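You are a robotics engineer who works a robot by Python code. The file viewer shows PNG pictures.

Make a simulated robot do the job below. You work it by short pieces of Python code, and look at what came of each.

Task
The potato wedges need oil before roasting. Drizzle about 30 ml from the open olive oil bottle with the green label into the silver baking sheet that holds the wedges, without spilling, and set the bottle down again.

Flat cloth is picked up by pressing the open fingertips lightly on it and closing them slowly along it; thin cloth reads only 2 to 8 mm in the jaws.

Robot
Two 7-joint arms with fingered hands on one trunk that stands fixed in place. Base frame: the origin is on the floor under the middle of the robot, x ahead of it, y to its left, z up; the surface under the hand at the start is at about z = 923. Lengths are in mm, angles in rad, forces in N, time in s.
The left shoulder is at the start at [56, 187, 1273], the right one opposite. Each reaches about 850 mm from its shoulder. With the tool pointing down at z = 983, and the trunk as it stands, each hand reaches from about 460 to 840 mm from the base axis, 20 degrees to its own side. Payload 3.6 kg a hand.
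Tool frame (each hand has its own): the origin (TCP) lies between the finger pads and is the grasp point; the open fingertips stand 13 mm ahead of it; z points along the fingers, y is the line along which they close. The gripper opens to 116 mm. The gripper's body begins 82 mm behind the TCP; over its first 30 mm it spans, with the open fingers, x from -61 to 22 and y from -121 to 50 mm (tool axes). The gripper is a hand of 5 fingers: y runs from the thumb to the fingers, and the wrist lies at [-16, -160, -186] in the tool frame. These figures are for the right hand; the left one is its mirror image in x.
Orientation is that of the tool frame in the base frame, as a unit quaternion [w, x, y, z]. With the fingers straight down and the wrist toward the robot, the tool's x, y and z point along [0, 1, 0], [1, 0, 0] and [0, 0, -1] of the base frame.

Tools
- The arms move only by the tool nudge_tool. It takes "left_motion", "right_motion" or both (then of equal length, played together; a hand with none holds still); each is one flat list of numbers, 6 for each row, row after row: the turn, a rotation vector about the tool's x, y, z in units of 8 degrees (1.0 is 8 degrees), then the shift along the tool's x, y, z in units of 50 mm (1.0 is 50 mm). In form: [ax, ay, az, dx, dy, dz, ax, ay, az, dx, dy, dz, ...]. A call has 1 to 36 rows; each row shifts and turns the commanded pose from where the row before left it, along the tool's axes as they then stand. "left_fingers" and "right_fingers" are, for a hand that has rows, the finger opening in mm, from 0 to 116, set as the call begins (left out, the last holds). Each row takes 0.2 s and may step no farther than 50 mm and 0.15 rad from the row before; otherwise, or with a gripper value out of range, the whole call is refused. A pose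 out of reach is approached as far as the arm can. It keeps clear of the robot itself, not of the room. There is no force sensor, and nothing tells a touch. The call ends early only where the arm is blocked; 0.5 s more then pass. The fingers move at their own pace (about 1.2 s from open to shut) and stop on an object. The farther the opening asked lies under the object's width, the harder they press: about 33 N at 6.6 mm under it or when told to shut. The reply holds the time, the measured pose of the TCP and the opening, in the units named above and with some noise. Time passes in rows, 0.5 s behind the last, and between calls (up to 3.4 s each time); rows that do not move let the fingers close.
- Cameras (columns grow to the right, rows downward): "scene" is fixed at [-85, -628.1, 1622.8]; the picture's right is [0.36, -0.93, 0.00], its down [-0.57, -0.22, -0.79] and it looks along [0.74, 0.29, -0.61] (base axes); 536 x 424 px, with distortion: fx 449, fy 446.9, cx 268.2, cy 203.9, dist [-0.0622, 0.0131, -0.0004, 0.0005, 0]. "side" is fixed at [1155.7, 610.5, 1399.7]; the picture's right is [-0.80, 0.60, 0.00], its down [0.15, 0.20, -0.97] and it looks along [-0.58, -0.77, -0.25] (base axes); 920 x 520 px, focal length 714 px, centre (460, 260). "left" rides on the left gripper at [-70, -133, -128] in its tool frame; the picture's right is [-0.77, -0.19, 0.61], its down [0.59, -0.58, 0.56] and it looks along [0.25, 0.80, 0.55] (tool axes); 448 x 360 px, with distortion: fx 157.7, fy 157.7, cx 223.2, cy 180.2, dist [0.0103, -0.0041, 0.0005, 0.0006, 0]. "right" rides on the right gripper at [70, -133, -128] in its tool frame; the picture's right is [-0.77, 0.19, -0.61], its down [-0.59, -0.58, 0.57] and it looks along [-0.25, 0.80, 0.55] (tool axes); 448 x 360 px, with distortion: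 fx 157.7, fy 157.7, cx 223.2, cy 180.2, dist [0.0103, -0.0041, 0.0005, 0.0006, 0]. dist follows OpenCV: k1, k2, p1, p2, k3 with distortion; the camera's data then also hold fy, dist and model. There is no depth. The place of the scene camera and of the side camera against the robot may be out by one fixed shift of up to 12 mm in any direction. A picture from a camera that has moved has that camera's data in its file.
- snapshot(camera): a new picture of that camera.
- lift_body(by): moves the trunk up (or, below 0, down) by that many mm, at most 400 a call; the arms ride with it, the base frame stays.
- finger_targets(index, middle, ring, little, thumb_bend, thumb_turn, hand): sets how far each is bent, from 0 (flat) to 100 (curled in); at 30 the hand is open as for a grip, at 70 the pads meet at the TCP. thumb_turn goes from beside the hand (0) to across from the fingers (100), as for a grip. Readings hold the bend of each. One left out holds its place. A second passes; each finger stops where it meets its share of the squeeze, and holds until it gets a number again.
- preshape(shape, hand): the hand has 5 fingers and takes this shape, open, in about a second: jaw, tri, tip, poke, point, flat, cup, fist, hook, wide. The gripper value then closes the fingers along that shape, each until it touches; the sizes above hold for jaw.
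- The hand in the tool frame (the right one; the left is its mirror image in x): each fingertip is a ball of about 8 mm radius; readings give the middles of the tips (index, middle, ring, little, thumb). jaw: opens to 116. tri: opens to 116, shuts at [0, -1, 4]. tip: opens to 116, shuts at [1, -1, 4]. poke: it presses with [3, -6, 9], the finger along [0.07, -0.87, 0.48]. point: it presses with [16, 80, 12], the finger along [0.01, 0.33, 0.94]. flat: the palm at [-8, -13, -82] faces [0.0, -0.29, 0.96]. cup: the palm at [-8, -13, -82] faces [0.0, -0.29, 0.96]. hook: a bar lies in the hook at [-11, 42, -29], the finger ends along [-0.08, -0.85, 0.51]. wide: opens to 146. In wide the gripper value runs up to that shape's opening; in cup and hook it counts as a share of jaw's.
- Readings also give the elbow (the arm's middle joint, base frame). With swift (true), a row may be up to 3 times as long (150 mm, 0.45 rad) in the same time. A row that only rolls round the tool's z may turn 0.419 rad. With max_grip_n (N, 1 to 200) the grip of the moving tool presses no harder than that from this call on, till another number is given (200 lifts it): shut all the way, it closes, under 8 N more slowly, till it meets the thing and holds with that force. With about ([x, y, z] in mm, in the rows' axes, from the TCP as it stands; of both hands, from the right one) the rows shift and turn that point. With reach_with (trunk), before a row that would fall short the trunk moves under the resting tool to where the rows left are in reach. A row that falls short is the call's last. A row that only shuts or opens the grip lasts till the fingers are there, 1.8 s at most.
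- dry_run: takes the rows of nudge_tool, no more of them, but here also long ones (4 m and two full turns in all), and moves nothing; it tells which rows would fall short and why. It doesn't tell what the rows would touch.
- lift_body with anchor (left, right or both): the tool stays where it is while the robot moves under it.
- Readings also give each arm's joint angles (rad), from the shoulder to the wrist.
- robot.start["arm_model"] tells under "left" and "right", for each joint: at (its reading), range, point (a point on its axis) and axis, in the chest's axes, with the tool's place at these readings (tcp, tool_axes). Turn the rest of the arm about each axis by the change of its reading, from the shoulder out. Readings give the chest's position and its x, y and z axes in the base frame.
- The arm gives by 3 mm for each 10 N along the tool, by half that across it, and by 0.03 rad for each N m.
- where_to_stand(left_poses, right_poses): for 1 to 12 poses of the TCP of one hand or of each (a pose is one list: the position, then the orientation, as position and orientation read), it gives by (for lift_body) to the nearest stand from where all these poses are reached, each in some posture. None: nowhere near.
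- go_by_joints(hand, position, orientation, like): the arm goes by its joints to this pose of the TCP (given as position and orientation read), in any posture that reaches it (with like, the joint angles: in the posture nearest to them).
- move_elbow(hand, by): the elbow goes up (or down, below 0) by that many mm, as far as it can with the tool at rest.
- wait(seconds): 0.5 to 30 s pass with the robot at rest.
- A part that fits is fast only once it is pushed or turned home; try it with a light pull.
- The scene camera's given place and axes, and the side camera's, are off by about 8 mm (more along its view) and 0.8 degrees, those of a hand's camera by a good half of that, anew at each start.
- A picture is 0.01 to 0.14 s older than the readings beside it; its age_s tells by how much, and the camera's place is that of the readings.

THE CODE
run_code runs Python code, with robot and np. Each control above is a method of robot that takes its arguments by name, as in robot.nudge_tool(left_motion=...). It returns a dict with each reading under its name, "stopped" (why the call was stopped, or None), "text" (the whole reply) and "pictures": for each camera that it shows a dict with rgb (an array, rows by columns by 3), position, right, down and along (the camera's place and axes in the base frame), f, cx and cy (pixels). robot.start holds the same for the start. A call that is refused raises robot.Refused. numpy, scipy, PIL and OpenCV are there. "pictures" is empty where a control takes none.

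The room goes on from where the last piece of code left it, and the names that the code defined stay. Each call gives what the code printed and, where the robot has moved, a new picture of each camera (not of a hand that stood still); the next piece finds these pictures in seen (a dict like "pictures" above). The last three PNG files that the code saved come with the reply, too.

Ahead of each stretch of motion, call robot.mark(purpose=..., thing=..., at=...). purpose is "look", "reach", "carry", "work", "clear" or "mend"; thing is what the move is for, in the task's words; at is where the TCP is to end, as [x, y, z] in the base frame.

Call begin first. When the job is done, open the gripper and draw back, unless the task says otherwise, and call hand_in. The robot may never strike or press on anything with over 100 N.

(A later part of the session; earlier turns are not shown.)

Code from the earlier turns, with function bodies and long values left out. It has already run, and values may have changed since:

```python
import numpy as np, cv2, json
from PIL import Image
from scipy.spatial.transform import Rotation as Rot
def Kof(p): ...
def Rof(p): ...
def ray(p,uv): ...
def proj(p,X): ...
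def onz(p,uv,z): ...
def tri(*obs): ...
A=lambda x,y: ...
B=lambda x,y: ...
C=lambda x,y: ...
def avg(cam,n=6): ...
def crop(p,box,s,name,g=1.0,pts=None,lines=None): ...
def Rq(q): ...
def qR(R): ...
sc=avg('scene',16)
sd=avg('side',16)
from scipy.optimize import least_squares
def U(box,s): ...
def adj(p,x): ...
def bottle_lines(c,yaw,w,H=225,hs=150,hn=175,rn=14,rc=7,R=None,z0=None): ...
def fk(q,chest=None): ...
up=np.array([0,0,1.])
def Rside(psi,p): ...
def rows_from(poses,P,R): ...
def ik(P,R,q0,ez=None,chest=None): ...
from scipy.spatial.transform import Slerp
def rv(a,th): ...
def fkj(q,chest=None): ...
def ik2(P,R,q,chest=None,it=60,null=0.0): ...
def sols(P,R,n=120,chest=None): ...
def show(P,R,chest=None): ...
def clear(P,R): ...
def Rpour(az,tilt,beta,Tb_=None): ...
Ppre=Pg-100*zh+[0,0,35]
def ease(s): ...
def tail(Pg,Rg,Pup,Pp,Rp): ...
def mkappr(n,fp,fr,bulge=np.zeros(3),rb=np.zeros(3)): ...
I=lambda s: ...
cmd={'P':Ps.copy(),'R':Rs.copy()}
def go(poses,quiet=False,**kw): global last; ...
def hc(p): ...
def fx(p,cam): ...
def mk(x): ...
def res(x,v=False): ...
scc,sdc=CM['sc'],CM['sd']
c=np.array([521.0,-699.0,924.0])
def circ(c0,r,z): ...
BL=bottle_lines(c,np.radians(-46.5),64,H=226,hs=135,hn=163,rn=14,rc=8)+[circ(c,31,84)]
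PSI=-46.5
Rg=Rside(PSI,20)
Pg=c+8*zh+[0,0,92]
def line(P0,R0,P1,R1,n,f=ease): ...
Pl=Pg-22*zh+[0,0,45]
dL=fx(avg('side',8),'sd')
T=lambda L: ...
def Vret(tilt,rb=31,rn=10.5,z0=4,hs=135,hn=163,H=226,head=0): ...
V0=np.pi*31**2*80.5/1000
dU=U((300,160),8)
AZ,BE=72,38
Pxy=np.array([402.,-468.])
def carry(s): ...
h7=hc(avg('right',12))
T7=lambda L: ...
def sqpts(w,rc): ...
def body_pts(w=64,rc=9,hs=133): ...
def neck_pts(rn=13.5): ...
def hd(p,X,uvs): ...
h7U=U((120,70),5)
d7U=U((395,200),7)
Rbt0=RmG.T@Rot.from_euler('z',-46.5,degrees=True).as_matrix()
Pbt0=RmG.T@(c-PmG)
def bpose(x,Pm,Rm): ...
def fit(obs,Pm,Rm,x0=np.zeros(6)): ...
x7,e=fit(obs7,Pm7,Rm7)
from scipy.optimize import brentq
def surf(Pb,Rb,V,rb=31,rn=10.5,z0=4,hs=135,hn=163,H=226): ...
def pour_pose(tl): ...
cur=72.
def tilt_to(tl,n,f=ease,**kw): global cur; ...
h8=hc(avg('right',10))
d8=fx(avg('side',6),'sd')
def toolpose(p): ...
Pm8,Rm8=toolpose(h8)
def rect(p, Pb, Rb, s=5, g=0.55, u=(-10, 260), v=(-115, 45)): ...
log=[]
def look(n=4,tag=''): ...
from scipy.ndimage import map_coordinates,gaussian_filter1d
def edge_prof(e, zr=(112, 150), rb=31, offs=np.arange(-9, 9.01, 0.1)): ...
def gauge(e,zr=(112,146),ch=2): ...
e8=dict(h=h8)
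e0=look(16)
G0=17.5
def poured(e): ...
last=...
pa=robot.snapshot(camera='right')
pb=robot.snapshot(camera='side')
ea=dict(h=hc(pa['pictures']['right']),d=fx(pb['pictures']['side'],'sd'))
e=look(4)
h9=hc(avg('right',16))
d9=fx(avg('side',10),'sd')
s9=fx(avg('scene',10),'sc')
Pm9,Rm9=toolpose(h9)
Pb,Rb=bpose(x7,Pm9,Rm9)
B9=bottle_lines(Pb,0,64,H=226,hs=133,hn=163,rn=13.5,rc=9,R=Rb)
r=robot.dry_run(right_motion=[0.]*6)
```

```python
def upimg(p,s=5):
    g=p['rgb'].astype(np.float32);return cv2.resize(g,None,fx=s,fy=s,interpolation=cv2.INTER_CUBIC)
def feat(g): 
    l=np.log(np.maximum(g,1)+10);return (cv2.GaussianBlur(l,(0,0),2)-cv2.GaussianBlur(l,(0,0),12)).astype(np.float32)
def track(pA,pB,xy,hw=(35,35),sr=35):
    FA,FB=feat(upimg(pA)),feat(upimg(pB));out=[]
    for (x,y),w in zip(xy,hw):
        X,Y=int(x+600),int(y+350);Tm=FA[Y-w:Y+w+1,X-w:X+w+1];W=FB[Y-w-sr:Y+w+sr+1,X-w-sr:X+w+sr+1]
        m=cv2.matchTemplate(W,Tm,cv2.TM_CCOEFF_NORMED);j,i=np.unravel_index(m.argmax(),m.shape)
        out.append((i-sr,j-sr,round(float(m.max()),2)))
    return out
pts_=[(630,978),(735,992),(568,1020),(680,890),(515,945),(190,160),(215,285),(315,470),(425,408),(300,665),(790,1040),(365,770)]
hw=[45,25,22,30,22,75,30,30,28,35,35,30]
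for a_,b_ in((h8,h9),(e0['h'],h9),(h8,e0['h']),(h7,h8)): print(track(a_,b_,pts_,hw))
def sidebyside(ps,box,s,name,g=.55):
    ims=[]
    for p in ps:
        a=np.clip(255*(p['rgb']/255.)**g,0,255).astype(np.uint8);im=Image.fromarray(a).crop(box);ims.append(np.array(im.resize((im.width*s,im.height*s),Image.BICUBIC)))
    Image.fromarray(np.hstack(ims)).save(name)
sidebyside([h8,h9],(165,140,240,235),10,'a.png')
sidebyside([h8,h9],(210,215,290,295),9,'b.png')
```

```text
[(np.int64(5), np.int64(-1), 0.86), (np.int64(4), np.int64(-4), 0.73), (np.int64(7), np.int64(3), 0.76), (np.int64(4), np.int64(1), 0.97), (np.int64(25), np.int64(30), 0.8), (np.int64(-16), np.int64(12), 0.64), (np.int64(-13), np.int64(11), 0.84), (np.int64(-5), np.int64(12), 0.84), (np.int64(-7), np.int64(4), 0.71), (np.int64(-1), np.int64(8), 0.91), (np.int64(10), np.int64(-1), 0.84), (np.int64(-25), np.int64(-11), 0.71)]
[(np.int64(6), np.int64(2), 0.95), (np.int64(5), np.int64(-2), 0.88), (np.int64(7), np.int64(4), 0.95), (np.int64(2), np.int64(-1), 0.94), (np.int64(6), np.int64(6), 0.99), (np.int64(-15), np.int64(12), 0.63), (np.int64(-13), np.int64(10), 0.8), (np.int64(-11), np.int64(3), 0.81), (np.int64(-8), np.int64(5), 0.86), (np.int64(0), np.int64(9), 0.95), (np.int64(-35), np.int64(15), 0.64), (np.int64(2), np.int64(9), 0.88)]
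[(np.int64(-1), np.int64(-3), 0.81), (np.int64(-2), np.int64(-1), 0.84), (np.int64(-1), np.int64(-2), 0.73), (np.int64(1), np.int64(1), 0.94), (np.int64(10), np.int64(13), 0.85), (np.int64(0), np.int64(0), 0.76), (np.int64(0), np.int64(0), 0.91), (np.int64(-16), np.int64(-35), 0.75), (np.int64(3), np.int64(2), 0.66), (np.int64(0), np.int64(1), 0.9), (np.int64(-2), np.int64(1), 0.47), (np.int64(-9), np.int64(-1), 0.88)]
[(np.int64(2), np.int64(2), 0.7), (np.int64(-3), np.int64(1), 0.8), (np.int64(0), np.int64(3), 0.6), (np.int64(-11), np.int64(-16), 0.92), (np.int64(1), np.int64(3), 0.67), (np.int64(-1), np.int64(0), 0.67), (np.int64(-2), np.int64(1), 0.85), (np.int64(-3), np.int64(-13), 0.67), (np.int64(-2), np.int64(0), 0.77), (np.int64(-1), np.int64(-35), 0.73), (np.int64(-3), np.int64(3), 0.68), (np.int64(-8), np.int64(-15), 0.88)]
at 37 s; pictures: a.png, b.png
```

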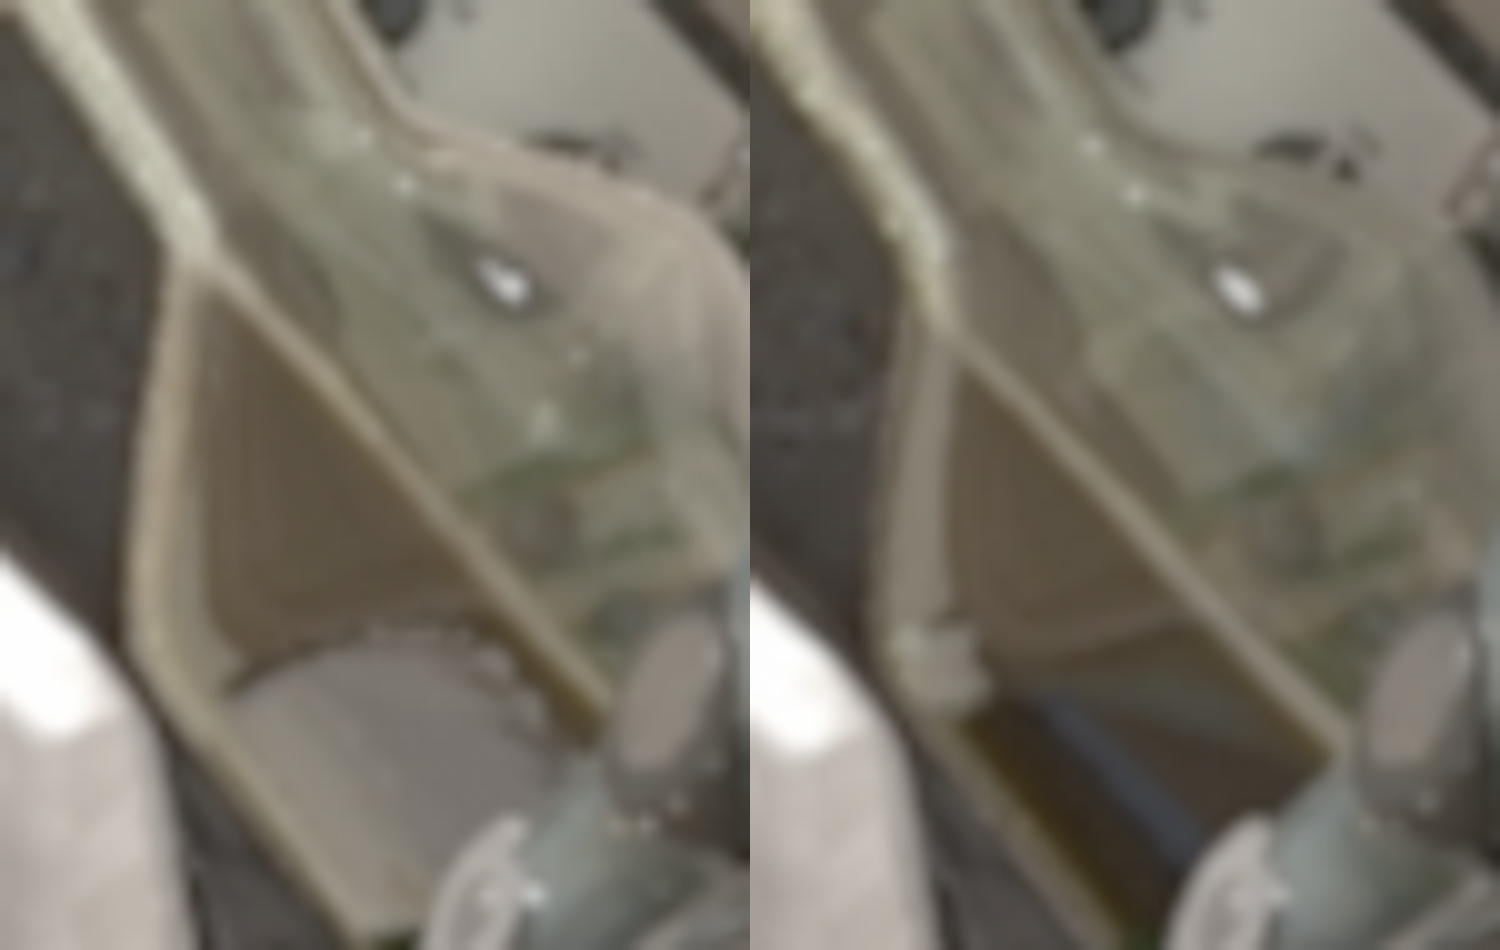

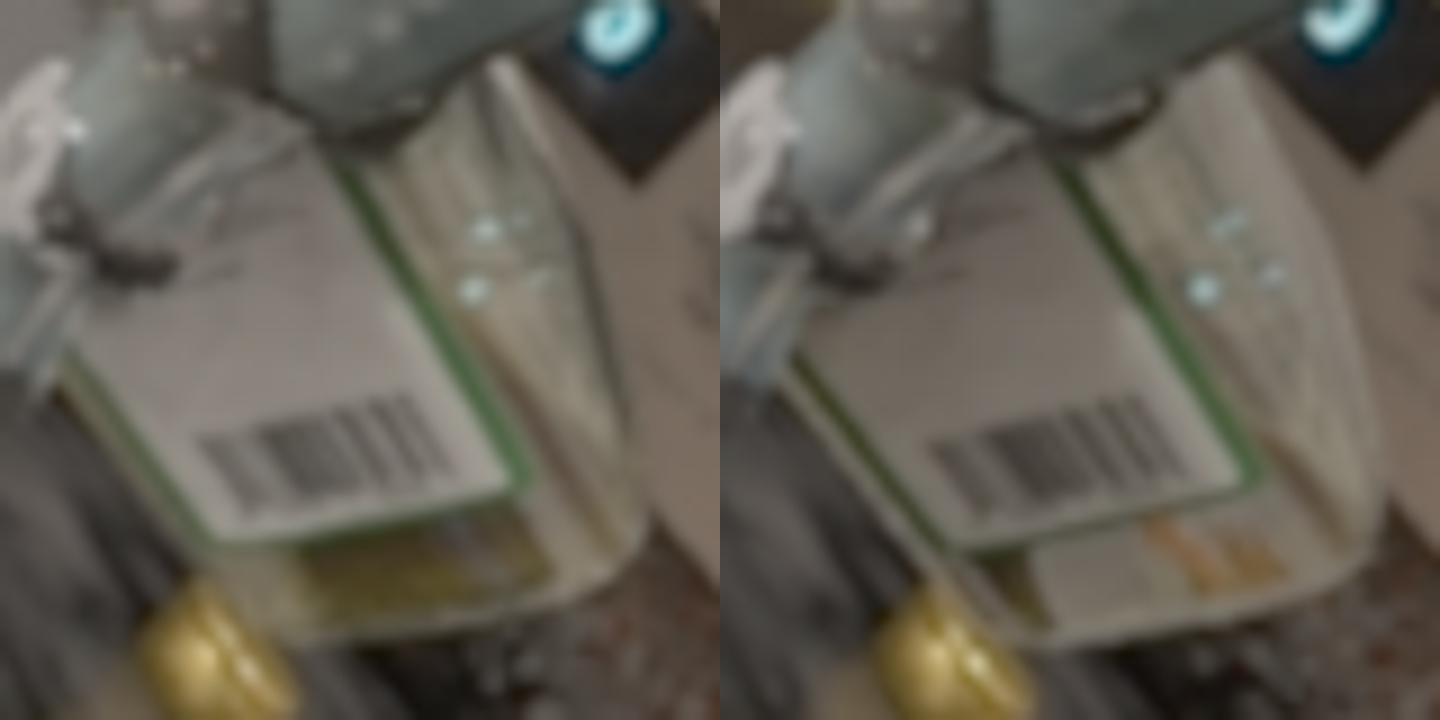

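```python
Pb8,Rb8=bpose(x7,Pm8,Rm8)
def onplane(p,uv,P0_,n):
    o_,v=ray(p,uv);return o_+v*((P0_-o_)@n)/(v@n)
# which face bears the back label
nf=max([Rb8[:,0],-Rb8[:,0],Rb8[:,1],-Rb8[:,1]],key=lambda n:n@(-Rm8[:,1]))
ax8=Rb8[:,2];w8=np.cross(ax8,up);w8/=np.linalg.norm(w8)
tr=[((630,978),(6,1),'f',1),((735,992),(5,-2.5),'f',1.3),((568,1020),(7,3.5),'f',1.3),((190,160),(-16,12),'a',1.2),((215,285),(-13,10.5),'a',1.2),((425,408),(-7.5,4.5),'a',2),((300,665),(-.5,8.5),'a',1.5)]
X3=[]
for xy,dxy,k,s_ in tr:
    X=onplane(h8,h7U(*xy),Pb8+32*nf,nf) if k=='f' else onplane(h8,h7U(*xy),Pb8,w8);X3.append(Rb8.T@(X-Pb8))
print(np.round(X3))
def f(x):
    Pb,Rb=bpose(x,Pm8,Rm8);r=[]
    for (xy,dxy,k,s_),X in zip(tr,X3): r+=list((proj(h8,Pb+Rb@X)[0]-h7U(xy[0]+dxy[0],xy[1]+dxy[1]))*5/s_)
    # side camera: mouth offset from the old model now (-12,5), before (see d8)
    Pb9,Rb9=bpose(x,Pm9,Rm9);Pb9o,Rb9o=bpose(x7,Pm9,Rm9)
    now=proj(d9,Pb9+226*Rb9[:,2])[0]-proj(d9,Pb9o+226*Rb9o[:,2])[0]
    before=np.array(d7U(465,535))-proj(d8,Pb8+226*Rb8[:,2])[0]
    seen_now=np.array(d7U(461,528))-proj(d9,Pb9o+226*Rb9o[:,2])[0]
    r+=list((now-(seen_now-before))/.7)
    g=Pb+Rb@[0,0,85]-(Pb8+Rb8@[0,0,85]);r+=list(g/2)+list((x-x7)[3:]/.04)
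    return np.array(r)
oo=least_squares(f,x7,x_scale=[1,1,1,.01,.01,.01],diff_step=None);x9=oo.x;print(oo.fun.round(1));print((x9-x7)[:3],np.degrees((x9-x7)[3:]))
e9=dict(h=h9);e9['Pb'],e9['Rb']=bpose(x9,Pm9,Rm9);e9['tilt']=np.degrees(np.arccos(e9['Rb'][2,2]));print('tilt now',e9['tilt'])
def mid_prof(e,zr):
    Pb,Rb,h=e['Pb'],e['Rb'],e['h'];th=np.radians(e['tilt']);h0=brentq(lambda x:Vret(e['tilt'],head=x)-V0,-200,60)
    ax=Rb[:,2];u=up-ax*ax[2];u/=np.linalg.norm(u);z=np.arange(zr[0],zr[1],1.);offs=np.arange(-12,6,.2)
    d=((226-z[None])*np.cos(th)+h0+offs[:,None])/np.sin(th)-10.5
    X=Pb+z[None,:,None]*ax+d[...,None]*u;uv=proj(h,X.reshape(-1,3))
    y=map_coordinates(h['rgb'].mean(2),[uv[:,1],uv[:,0]],order=3).reshape(d.shape).mean(1)
    return offs,y,h0
for zr in((112,126),(126,140),(140,154)):
    out=[]
    for ee in(e8,e9):
        offs,y,h0=mid_prof(ee,zr);ys=gaussian_filter1d(y,1.5);i=np.argmax((ys-gaussian_filter1d(y,12))[5:-5])+5;g=np.gradient(ys);j=np.argmax(g[5:-5])+5
        out.append((V0-Vret(ee['tilt'],head=h0+offs[i]),V0-Vret(ee['tilt'],head=h0+offs[j]),gauge(ee,zr)[1]))
    print(zr,np.round(out,1).tolist(),'poured',np.round(np.subtract(out[1],out[0]),1))
# pool
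pc=np.array([onz(d9,d7U(*x),927) for x in[(777,1020),(740,965),(680,935),(580,917),(345,918),(250,945),(750,1065)]]+[onz(s9,U((170,205),6)(*x),927) for x in[(120,500),(140,430),(220,355),(320,323),(135,570),(170,610)]])
oc=least_squares(lambda p:np.hypot(pc[:,0]-p[0],pc[:,1]-p[1])-p[2],[445,-325,70]);print('pool',oc.x,oc.fun.round(0),'area',np.pi*oc.x[2]**2)
```

```text
[[ -0.  32.  39.]
 [-20.  32.  28.]
 [ 20.  32.  28.]
 [  2.   1. 224.]
 [  9.   5. 205.]
 [-10.  -6. 167.]
 [ 32.  19. 135.]]
[-0.1 -0.2  0.9  0.5 -0.  -0.9  0.1 -0.5  0.4  0.4 -0.6  0.6 -1.4  0.4 -0.5 -1.4 -0.2 -0.1 -0.2  0.2 -0.5 -0.3]
[-0.915  0.435 -1.263] [ 0.487 -1.094 -0.768]
tilt now 81.00837082128322
(112, 126) [[5.4, 19.9, 17.9], [39.5, 52.0, 42.5]] poured [34.1 32.1 24.5]
(126, 140) [[5.4, 16.3, 18.2], [36.0, 48.4, 41.4]] poured [30.5 32.1 23.2]
(140, 154) [[5.4, 16.3, 14.9], [34.2, 44.9, 39.7]] poured [28.7 28.6 24.8]
pool [ 451.244 -330.695   75.09 ] [ 0.  0.  1. -2.  0.  0.  0. -1. -0.  0. -0.  1.  1.] area 17713.74013889225
at 37 s; pictures: none, as the robot has not moved
```

```python
def repose(e,x):
    q=dict(e);q['Pb'],q['Rb']=bpose(x,*toolpose(e['h']));q['tilt']=np.degrees(np.arccos(q['Rb'][2,2]));return q
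for i,l in enumerate(log):print(i,l['t'],l['nom'])
eP1=repose(log[5],x9);eP2=repose(ea,x9);eB=repose(log[6],x9)
for n_,ee in(('h8',e8),('e0',e0),('l2',log[2]),('l3',log[3]),('l4',log[4]),('pour1',eP1),('pour2',eP2),('back',eB),('h9',e9)):
    Ls,hh=surf(ee['Pb'],ee['Rb'],V0-17.5-(28 if n_ in('pour2','back','h9') else 0))
    print(n_,'tilt %.1f'%ee['tilt'],'cam-surf %.1f'%(ee['h']['position'][2]-Ls[:,2].mean()),[[round(gauge(ee,zr,ch)[1]-G0,1) for ch in(0,2)] for zr in((112,126),(126,140),(140,154))])
dP=U((335,230),4.5)
for nm,pp_ in(('pour1',[(466,520),(711,520),(590,474),(590,568),(500,487),(680,490),(680,553),(500,553)]),('pour2',[(754,520),(730,487),(680,468),(620,459),(490,463),(440,478),(735,555)])):
    q_=np.array([onz(sdc,dP(*x),927) for x in pp_]);oc=least_squares(lambda p:np.hypot(q_[:,0]-p[0],q_[:,1]-p[1])-p[2],[445,-325,70]);print(nm,oc.x.round(1),round(np.pi*oc.x[2]**2))
ims=[rect(ee['h'],ee['Pb'],ee['Rb'],s=6,u=(90,235),v=(-45,15)) for ee in(e8,e9,e0,eP2)]
Image.fromarray(np.vstack(ims)).save('a.png')
```

```text
0 23.4 89.3
1 23.4 89.3
2 24.9 90.4
3 26.6 90.4
4 27.8 91.8
5 31.6 91.8
6 36.3 84.5
h8 tilt 81.3 cam-surf 1.2 [[np.float64(1.5), np.float64(0.4)], [np.float64(1.6), np.float64(0.7)], [np.float64(-1.6), np.float64(-2.6)]]
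e0 tilt 84.7 cam-surf -6.7 [[np.float64(3.4), np.float64(1.4)], [np.float64(4.1), np.float64(0.9)], [np.float64(-6.1), np.float64(-8.2)]]
l2 tilt 85.8 cam-surf -8.5 [[np.float64(9.9), np.float64(9.8)], [np.float64(0.5), np.float64(-0.7)], [np.float64(-3.5), np.float64(-7.3)]]
l3 tilt 85.8 cam-surf -8.4 [[np.float64(10.3), np.float64(10.1)], [np.float64(1.2), np.float64(-0.4)], [np.float64(-1.8), np.float64(-3.8)]]
l4 tilt 87.0 cam-surf -10.9 [[np.float64(13.1), np.float64(-1.4)], [np.float64(1.5), np.float64(-3.1)], [np.float64(-7.3), np.float64(-10.1)]]
pour1 tilt 88.2 cam-surf -9.9 [[np.float64(18.2), np.float64(17.8)], [np.float64(15.5), np.float64(14.5)], [np.float64(13.1), np.float64(11.6)]]
pour2 tilt 88.2 cam-surf -7.2 [[np.float64(31.7), np.float64(29.2)], [np.float64(31.4), np.float64(28.0)], [np.float64(23.2), np.float64(20.8)]]
back tilt 80.9 cam-surf 7.3 [[np.float64(27.0), np.float64(26.5)], [np.float64(26.2), np.float64(26.0)], [np.float64(26.0), np.float64(25.9)]]
h9 tilt 81.0 cam-surf 6.6 [[np.float64(25.7), np.float64(25.0)], [np.float64(24.0), np.float64(23.9)], [np.float64(22.6), np.float64(22.2)]]
pour1 [ 449.9 -324.9   48.6] 7414
pour2 [ 454.6 -327.8   70.6] 15640
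at 37 s; pictures: a.png
```

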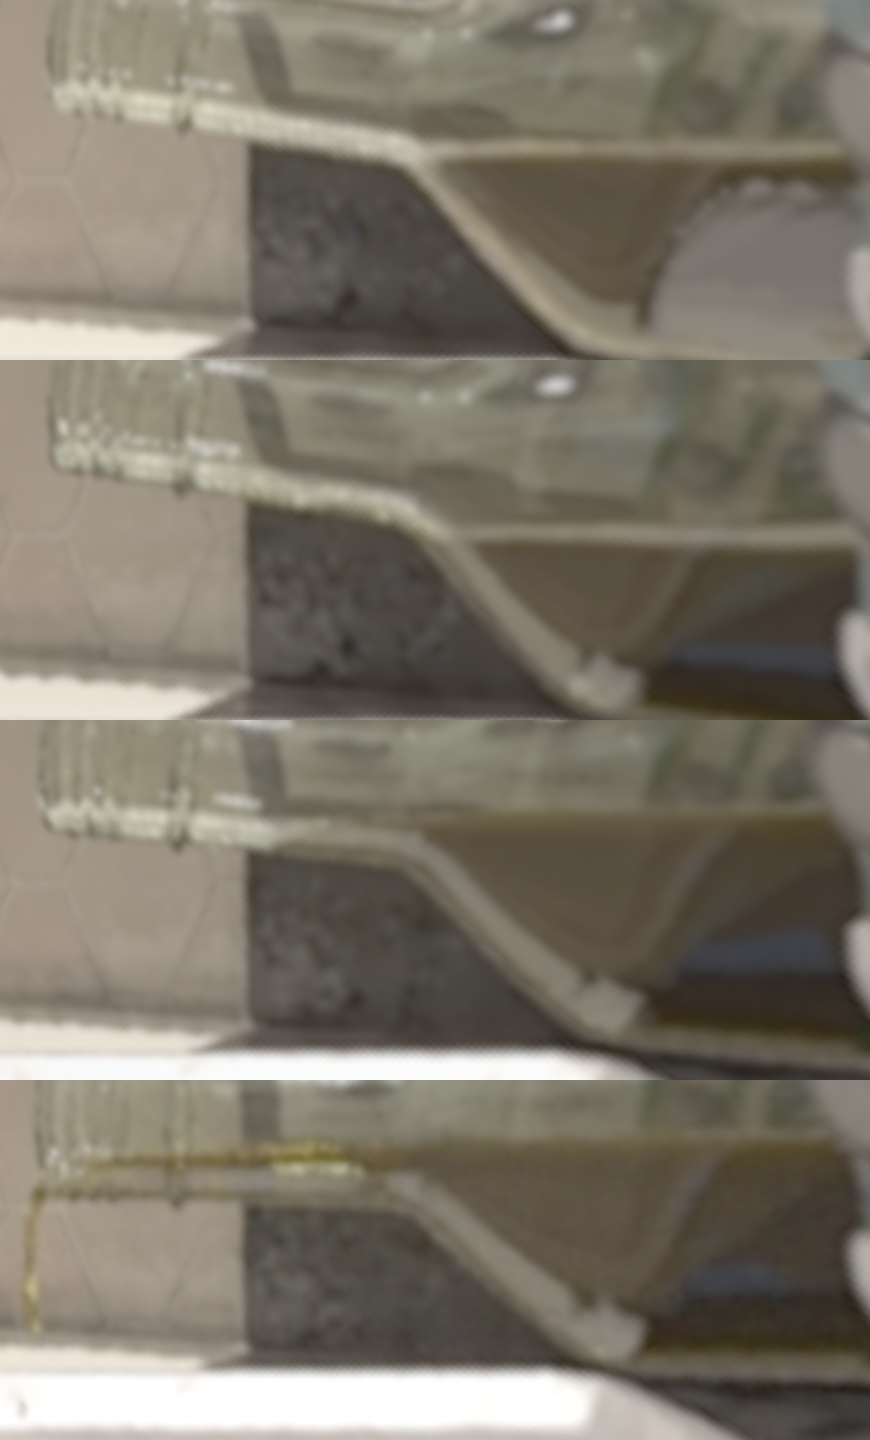

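```python
def carry_back(s):
    u=1-s;a=ease(min(1,u/.8));b=ease(np.clip((u-.3)/.7,0,1))
    az=(PSI+BE)+(AZ-PSI-BE)*a;tl=cur*b
    R=Rpour(az,tl,BE);P=Pl+(np.r_[Pxy,0]-Pl)*a;P[2]=pour_pose(tl)[0][2]+3*np.sin(np.pi*s)+(Pl[2]-1070)*(1-min(1,u/.25))
    return P,R
path=[carry_back(s) for s in np.linspace(0,1,29)[1:]]
bpf=Pbt0+x9[:3]+body_pts()@(Rot.from_rotvec(x9[3:]).as_matrix()@Rbt0).T
low=np.array([(P+bpf@R.T)[:,2].min() for P,R in path]);print(low.round(0))
rw=np.array(rows_from(path,cmd['P'],cmd['R'])).reshape(-1,6);mx=np.linalg.norm(rw[:,:3],axis=1).max()*8;print(mx,np.linalg.norm(rw[:,3:],axis=1).max()*50)
r=robot.dry_run(right_motion=rows_from(path+[(Pg,Rg),(Ppre,Rg)],cmd['P'],cmd['R']));print(r['text'][:200])
if r['text'].startswith('every') and low.min()>960 and mx<8.5:
    robot.mark(purpose='carry',thing='olive oil bottle, back to its place on the stove',at=[float(v) for v in Pg])
    r=go(path);print(r['right_bend'],r['right_fingertips'])
    hR=hc(avg('right',10));dR=fx(avg('side',10),'sd');sR=fx(avg('scene',10),'sc');PmR,RmR=toolpose(hR)
    Pb,Rb=bpose(x9,PmR,RmR);BR=bottle_lines(Pb,0,64,H=226,hs=133,hn=163,rn=13.5,rc=9,R=Rb);print(Pb,Rb[:,2])
    crop(hR,(120,70,310,300),5,'a.png',.55,lines=BR[:2]+BR[-2:])
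    crop(sR,(390,185,475,325),8,'b.png',.55,lines=BR[:1]+BR[-1:])
    crop(dR,(300,160,400,300),8,'c.png',.65,lines=BR[:1]+BR[-1:])
```

```text
[969. 969. 969. 968. 969. 971. 973. 974. 975. 977. 977. 976. 977. 977. 977. 977. 976. 975. 973. 973. 973. 971. 970. 968. 967. 965. 963. 962.]
7.531591095098886 16.518210413551735
every row is in reach
right fingertips at the last pose, as now bent (base frame): [[435.0, -664.0, 1057.0], [431.0, -659.0, 1039.0], [423.0, -652.0, 1025.0], [410.0, -633.0, 1015.0], [493.0, -604.0, 
t 43.3 stopped None P [ 512.4 -687.7 1062.6] err [1.  1.1 1.6] [-0.42  0.03  0.05] open 69.1 q [0.602, 0.843, -0.105, 1.152, -0.534, -1.642, 2.73] el [216.1, -403.3, 1084.0]
[50.0, 49.0, 49.0, 55.0, 43.0, 100.0] [[8.7, 37.3, 5.3], [-9.7, 38.1, 4.8], [-28.2, 39.1, 0.6], [-44.1, 33.1, -16.6], [-1.0, -44.2, 6.0]]
[ 513.631 -680.603  968.852] [-0.062 -0.019  0.998]
at 43 s; pictures: scene, right, side, a.png, b.png, c.png
```

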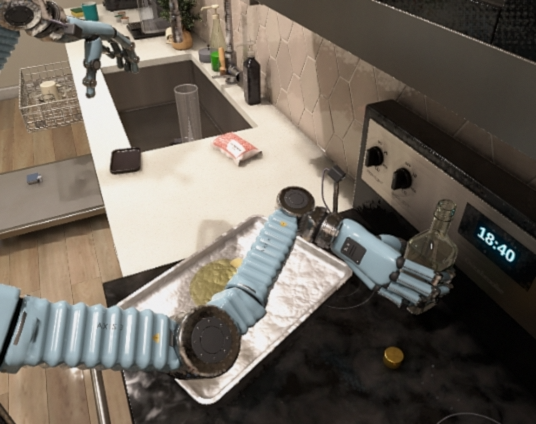

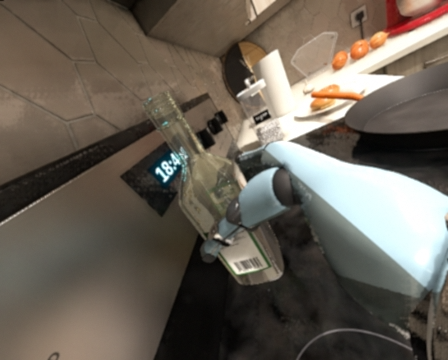

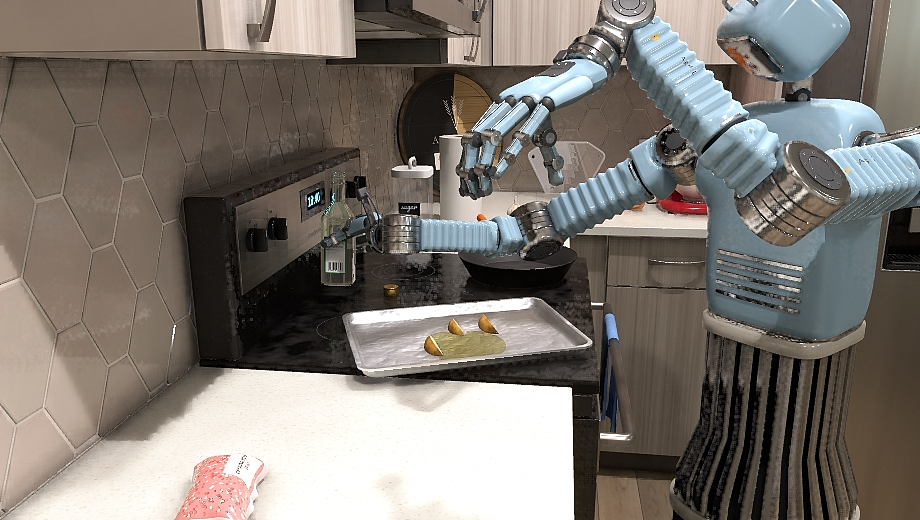

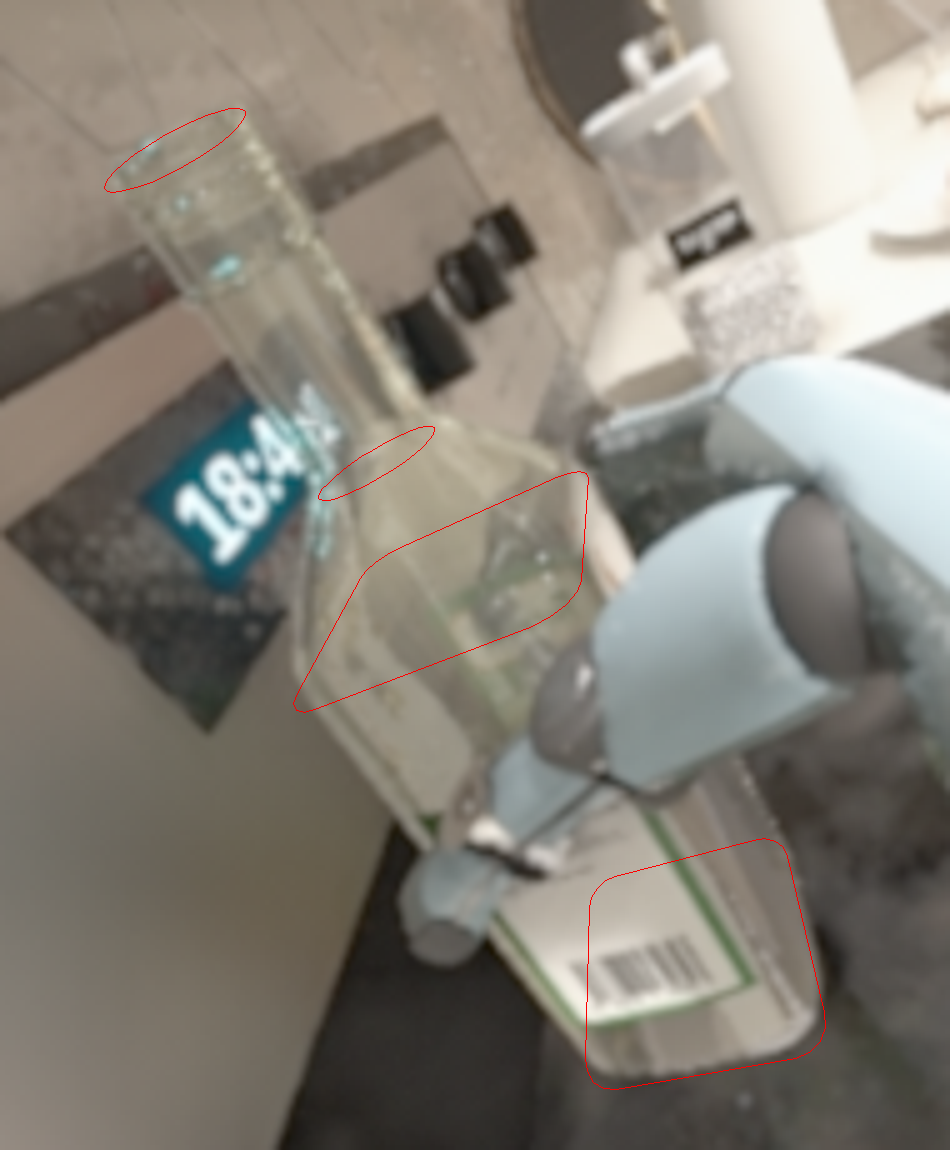

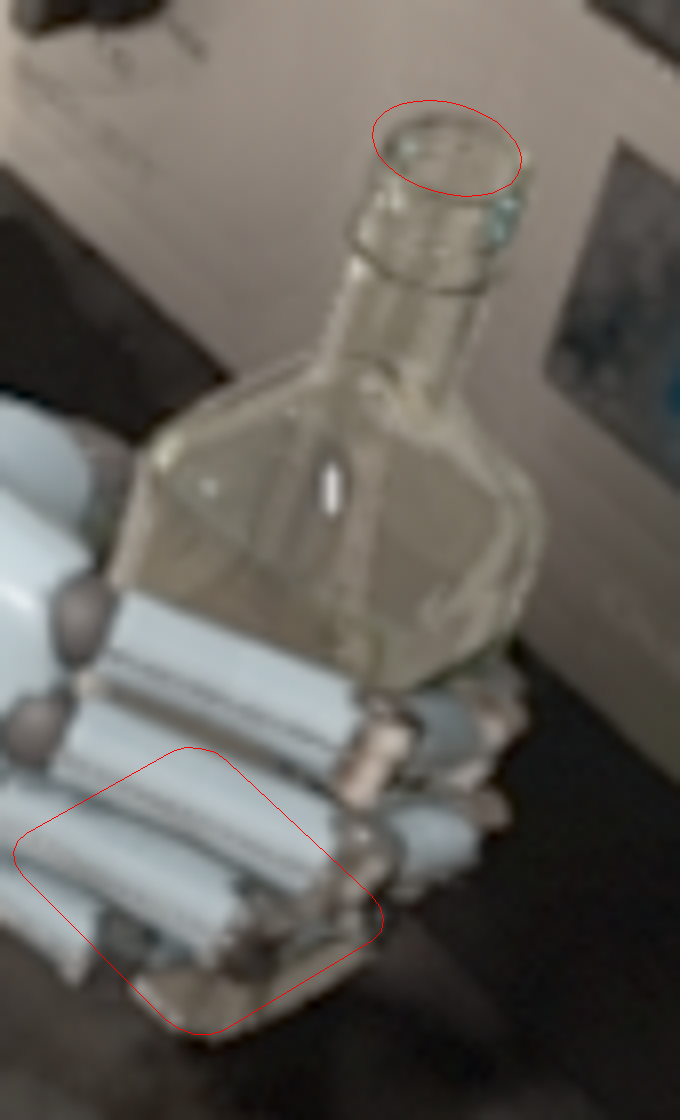

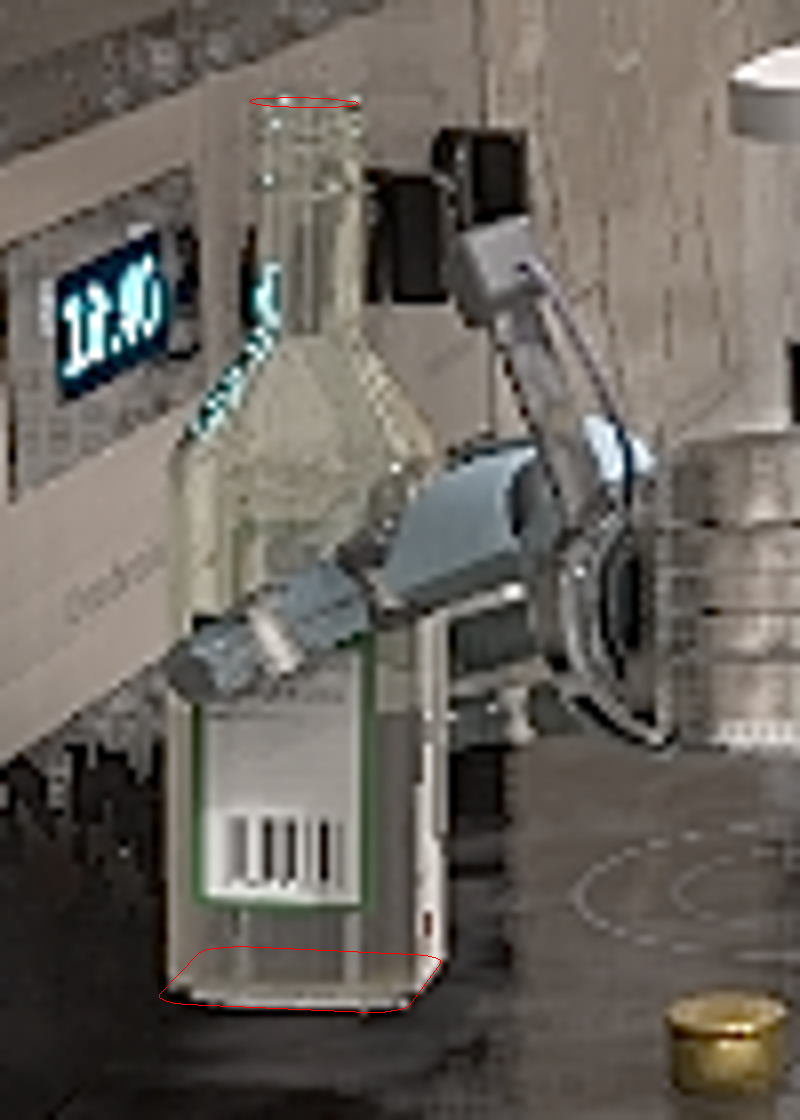

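```python
sRU=U((390,185),8)
obsR=[(hR,'b',[h7U(*x) for x in[(303,690),(360,765),(410,830),(595,1070),(690,1072),(797,1040),(818,995),(778,850),(745,770),(610,530),(300,590),(520,440)]]),
(hR,'n',[h7U(*x) for x in[(235,365),(160,260),(330,255),(395,355)]]),(hR,'m',h7U(178,148)),
(sR,'b',[sRU(*x) for x in[(130,990),(205,1042),(300,1000),(370,955),(545,530),(150,455),(115,570),(525,620)]]),
(sR,'n',[sRU(*x) for x in[(335,310),(475,330)]]),(sR,'m',sRU(452,157)),
(dR,'b',[dU(*x) for x in[(167,500),(167,750),(167,980),(300,1008),(447,950),(447,760),(435,460)]]),
(dR,'n',[dU(*x) for x in[(258,230),(362,230)]]),(dR,'m',dU(310,100))]
xR,e_=fit(obsR,PmR,RmR,x9);print(e_.round(1))
Pb,Rb=bpose(xR,PmR,RmR);print(Pb,Rb[:,2],'yaw',np.degrees(np.arctan2(Rb[1,0],Rb[0,0])))
# same for the picture at the first lift as a check of the method
axb=Rb[:,2];Rfix=rv(np.cross(axb,up)/np.linalg.norm(np.cross(axb,up)),np.arccos(axb[2]))
Rset=Rfix@RmR;Pbt=RmR.T@(Pb-PmR);Pset=c-Rset@Pbt;print('set',Pset,Pg,np.degrees(Rot.from_matrix(Rset@Rg.T).as_rotvec()))
zs=Rset[:,2].copy();zs[2]=0;zs/=np.linalg.norm(zs)
r=robot.dry_run(right_motion=rows_from([(Pset+[0,0,10],Rset),(Pset,Rset),(Pset-100*zs+[0,0,35],Rset)],cmd['P'],cmd['R']));print(r['text'])
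# level before/after, relative to the label's lower edge
for nm,p_ in(('before',dL),('after',dR)):
    g=p_['rgb'][...,1];print(nm,[(y,int(g[y,347:351].mean())) for y in range(240,254)]);print('   label',[(y,int(p_['rgb'][y,332:340,0].mean())) for y in range(270,276)])
```

```text
[ 0.1  1.   0.7 -0.7 -3.6 -2.1  0.8  1.  -0.1  1.2 -2.2 -1.3  0.1 -0.3  0.9  0.   1.2  1.1 -1.5 -0.7 -0.7 -0.9  0.8  0.8  1.3 -0.9  0.7  0.2  0.7
 -0.1  0.6  0.4  0.1 -0.4 -0.8 -0.5  0.9  0.9 -0.4 -0.7  0.4]
[ 511.26  -682.725  968.255] [-0.057 -0.019  0.998] yaw -36.31413452297637
set [ 526.955 -703.25  1021.159] [ 526.507 -704.803 1016.   ] [-1.504  3.639  0.422]
every row is in reach
right fingertips at the last pose, as now bent (base frame): [[438.0, -659.0, 1066.0], [432.0, -656.0, 1049.0], [423.0, -649.0, 1034.0], [412.0, -630.0, 1025.0], [495.0, -601.0, 1051.0]]
before [(240, 82), (241, 76), (242, 75), (243, 84), (244, 39), (245, 44), (246, 44), (247, 43), (248, 44), (249, 44), (250, 45), (251, 45), (252, 45), (253, 45)]
   label [(270, 135), (271, 150), (272, 187), (273, 36), (274, 65), (275, 70)]
after [(240, 64), (241, 64), (242, 60), (243, 66), (244, 84), (245, 79), (246, 78), (247, 79), (248, 84), (249, 41), (250, 45), (251, 44), (252, 44), (253, 45)]
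   label [(270, 148), (271, 185), (272, 139), (273, 39), (274, 39), (275, 48)]
at 43 s; pictures: scene, side
```

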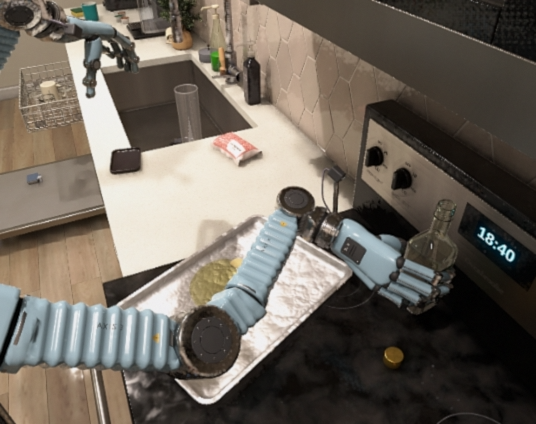

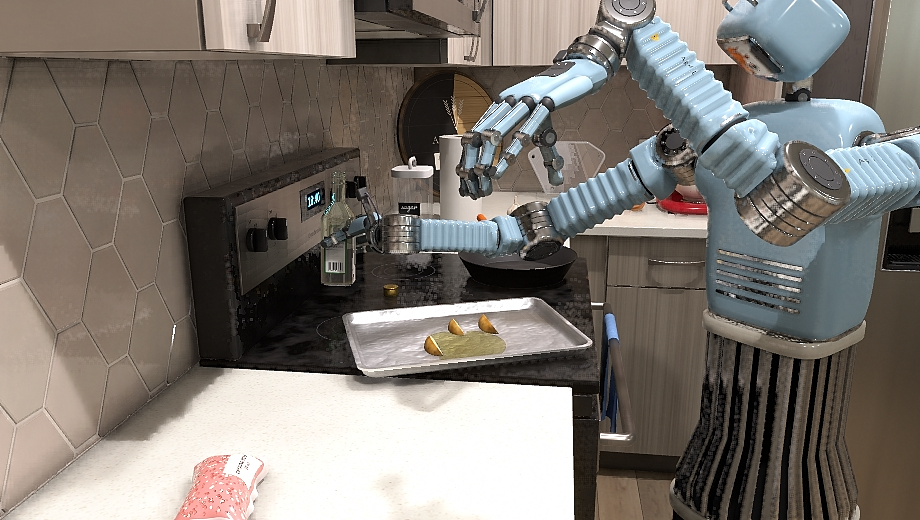

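```python
Pend=Pset+[0,0,-3.0]-1.5*zs
robot.mark(purpose='carry',thing='olive oil bottle, set down on the stove',at=[float(v) for v in Pend])
P_,R_=cmd['P'].copy(),cmd['R'].copy();s_=Slerp([0,1],Rot.from_matrix([R_,Rset]))
ps=[]
for s in np.linspace(0,1,10)[1:]:
    a=ease(min(1,s/.65));P=P_+(Pend-P_)*a;P[2]=P_[2]+(Pend[2]-P_[2])*ease(s)**.85
    ps.append((P,s_(a).as_matrix()))
r=go(ps);print(r['right_bend'],r['right_fingertips'])
hS=hc(avg('right',6));dS=fx(avg('side',6),'sd');sS=fx(avg('scene',6),'sc')
crop(hS,(120,70,310,300),5,'a.png',.55,lines=BL[:1]+BL[-2:-1])
crop(sS,(370,205,475,340),8,'b.png',.55,lines=BL[:1]+BL[-2:-1])
crop(dS,(295,185,395,325),8,'c.png',.65,lines=BL[:1]+BL[-2:-1])
```

```text
t 45.3 stopped None P [ 525.6 -699.9 1020.7] err [-0.3  2.2  2.5] [-0.08 -0.34 -0.2 ] open 69.1 q [0.684, 0.782, -0.164, 0.869, -0.593, -1.501, 2.82] el [238.4, -385.8, 1087.6]
[50.0, 49.0, 49.0, 55.0, 43.0, 100.0] [[8.7, 37.3, 5.3], [-9.7, 38.1, 4.8], [-28.2, 39.1, 0.6], [-44.1, 33.1, -16.6], [-1.0, -44.2, 6.0]]
at 45 s; pictures: scene, right, side, a.png, b.png, c.png
```

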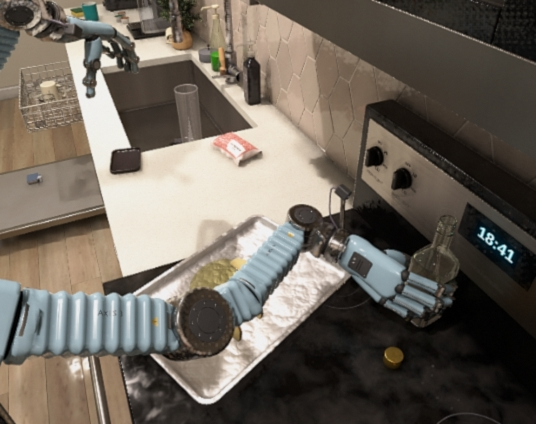

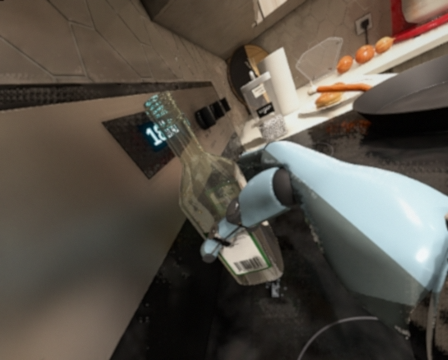

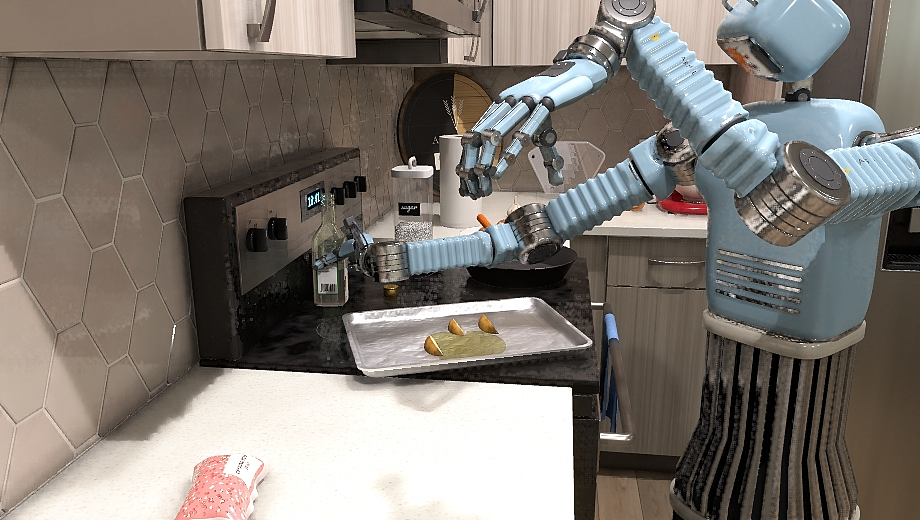

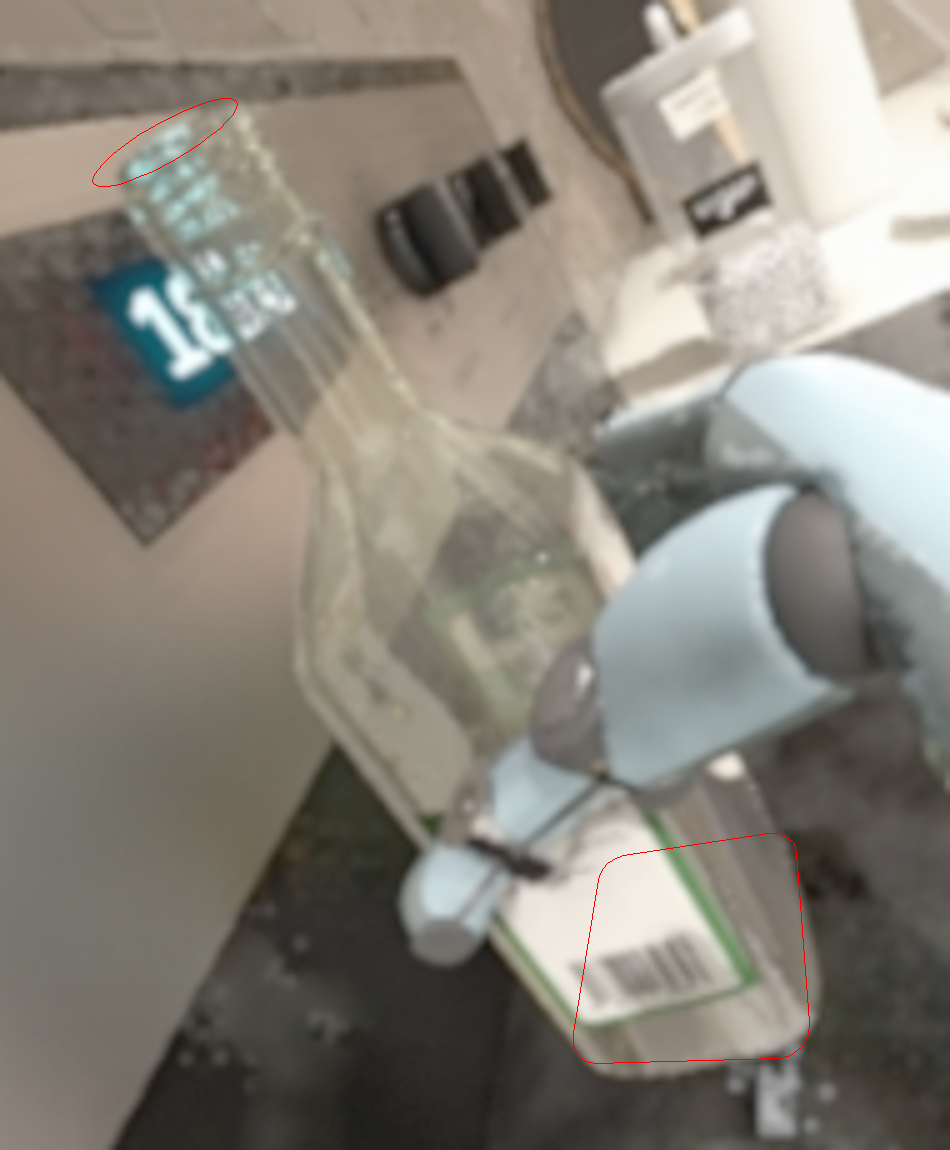

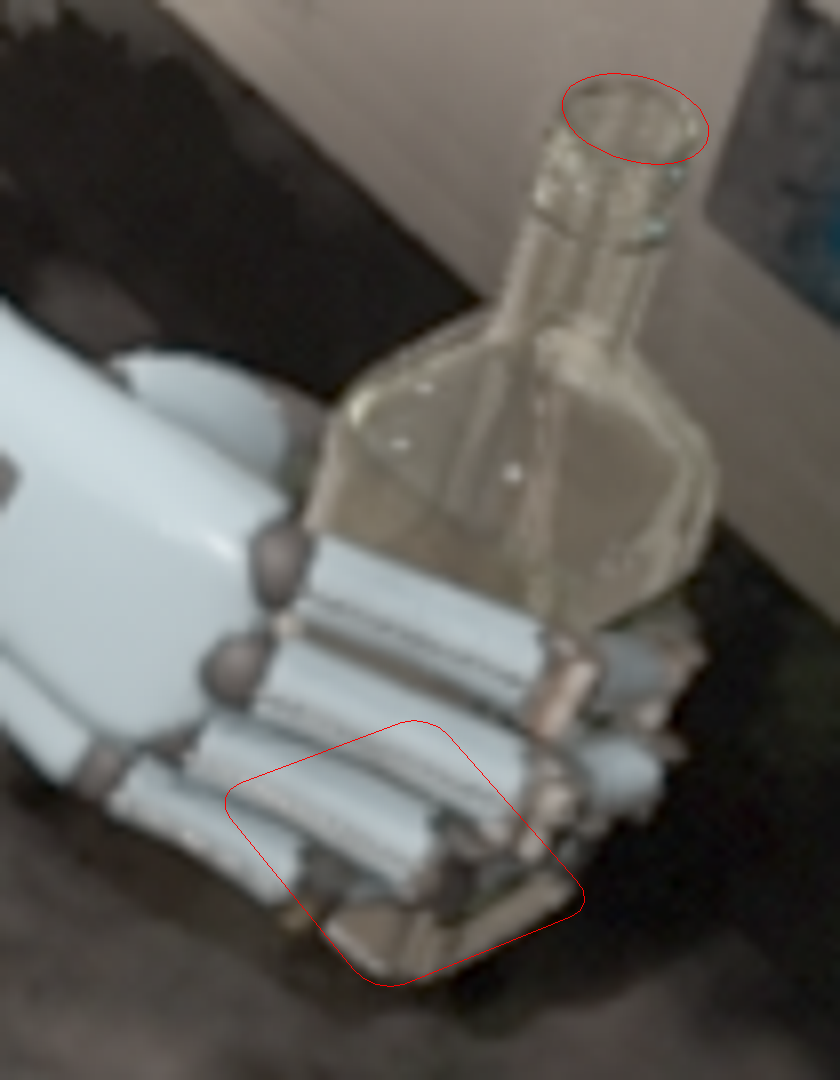

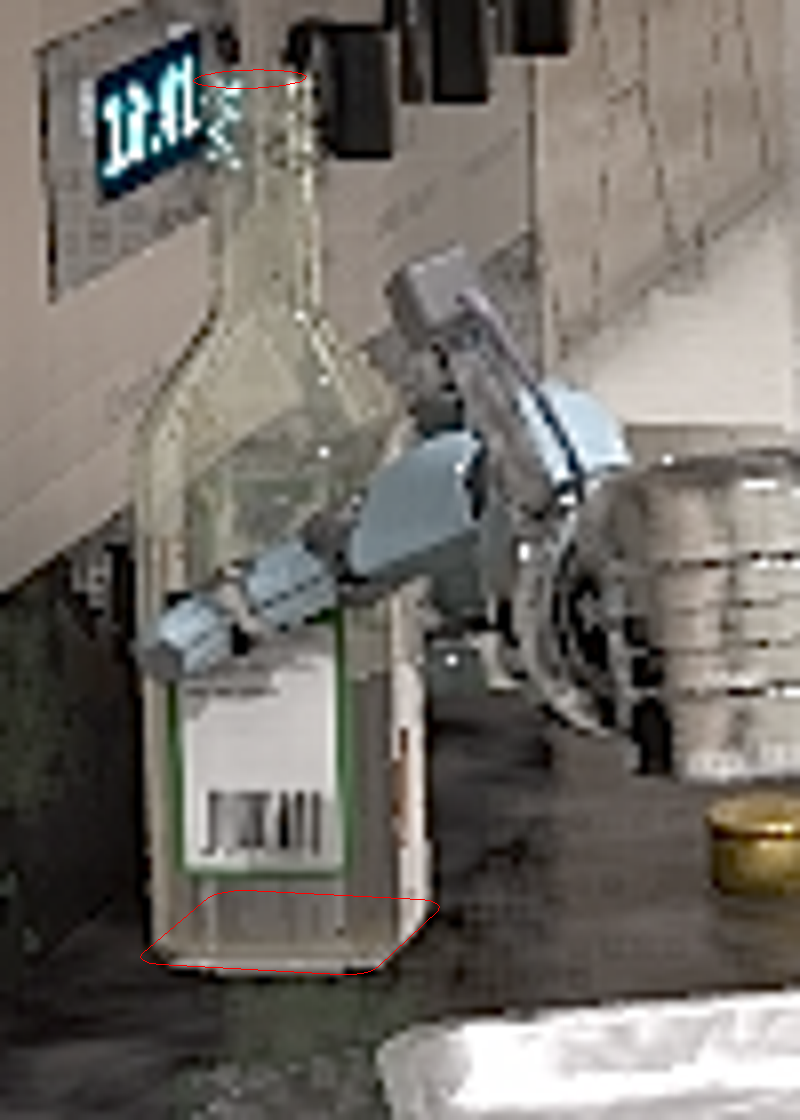

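```python
Pout=Pend-115*zs+[0,0,60]
ps=[(Pend-115*zs*ease(s)+np.array([0,0,60])*ease(s)**1.5,Rset) for s in np.linspace(0,1,9)[1:]]
r=robot.dry_run(right_motion=rows_from(ps,cmd['P'],cmd['R']));print(r['text'][:160])
if r['text'].startswith('every'):
    robot.mark(purpose='clear',thing='olive oil bottle with the green label',at=[float(v) for v in Pout])
    r=go([(Pend,Rset)],right_fingers=116)
    if r['right_opening']>108: r=go(ps)
    dF=fx(avg('side',10),'sd');sF=fx(avg('scene',10),'sc')
    sidebyside([sd,dF],(300,185,360,315),8,'a.png',.65)
    sidebyside([sc,sF],(390,205,475,335),7,'b.png',.55)
    crop(dF,(280,230,620,400),4,'c.png',.8)
    for nm,p_ in(('before',sd),('after',dF)):
        g=p_['rgb'][...,1];print(nm,[(y,int(g[y,338:341].mean())) for y in range(261,275)])
```

```text
every row is in reach
right fingertips at the last pose, as now bent (base frame): [[428.0, -647.0, 1088.0], [421.0, -644.0, 1071.0], [412.0, -637.0, 1056.0], [
t 51.1 stopped None P [ 526.5 -700.4 1020.1] err [0.6 1.7 1.9] [-0.08 -0.34 -0.2 ] open 106.7 q [0.688, 0.782, -0.164, 0.859, -0.593, -1.496, 2.824] el [242.8, -383.9, 1085.4]
before [(261, 75), (262, 73), (263, 73), (264, 83), (265, 47), (266, 42), (267, 43), (268, 47), (269, 46), (270, 45), (271, 46), (272, 46), (273, 45), (274, 45)]
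after [(261, 42), (262, 39), (263, 53), (264, 87), (265, 81), (266, 78), (267, 79), (268, 79), (269, 87), (270, 45), (271, 45), (272, 49), (273, 44), (274, 47)]
at 53 s; pictures: scene, right, side, a.png, b.png, c.png
```

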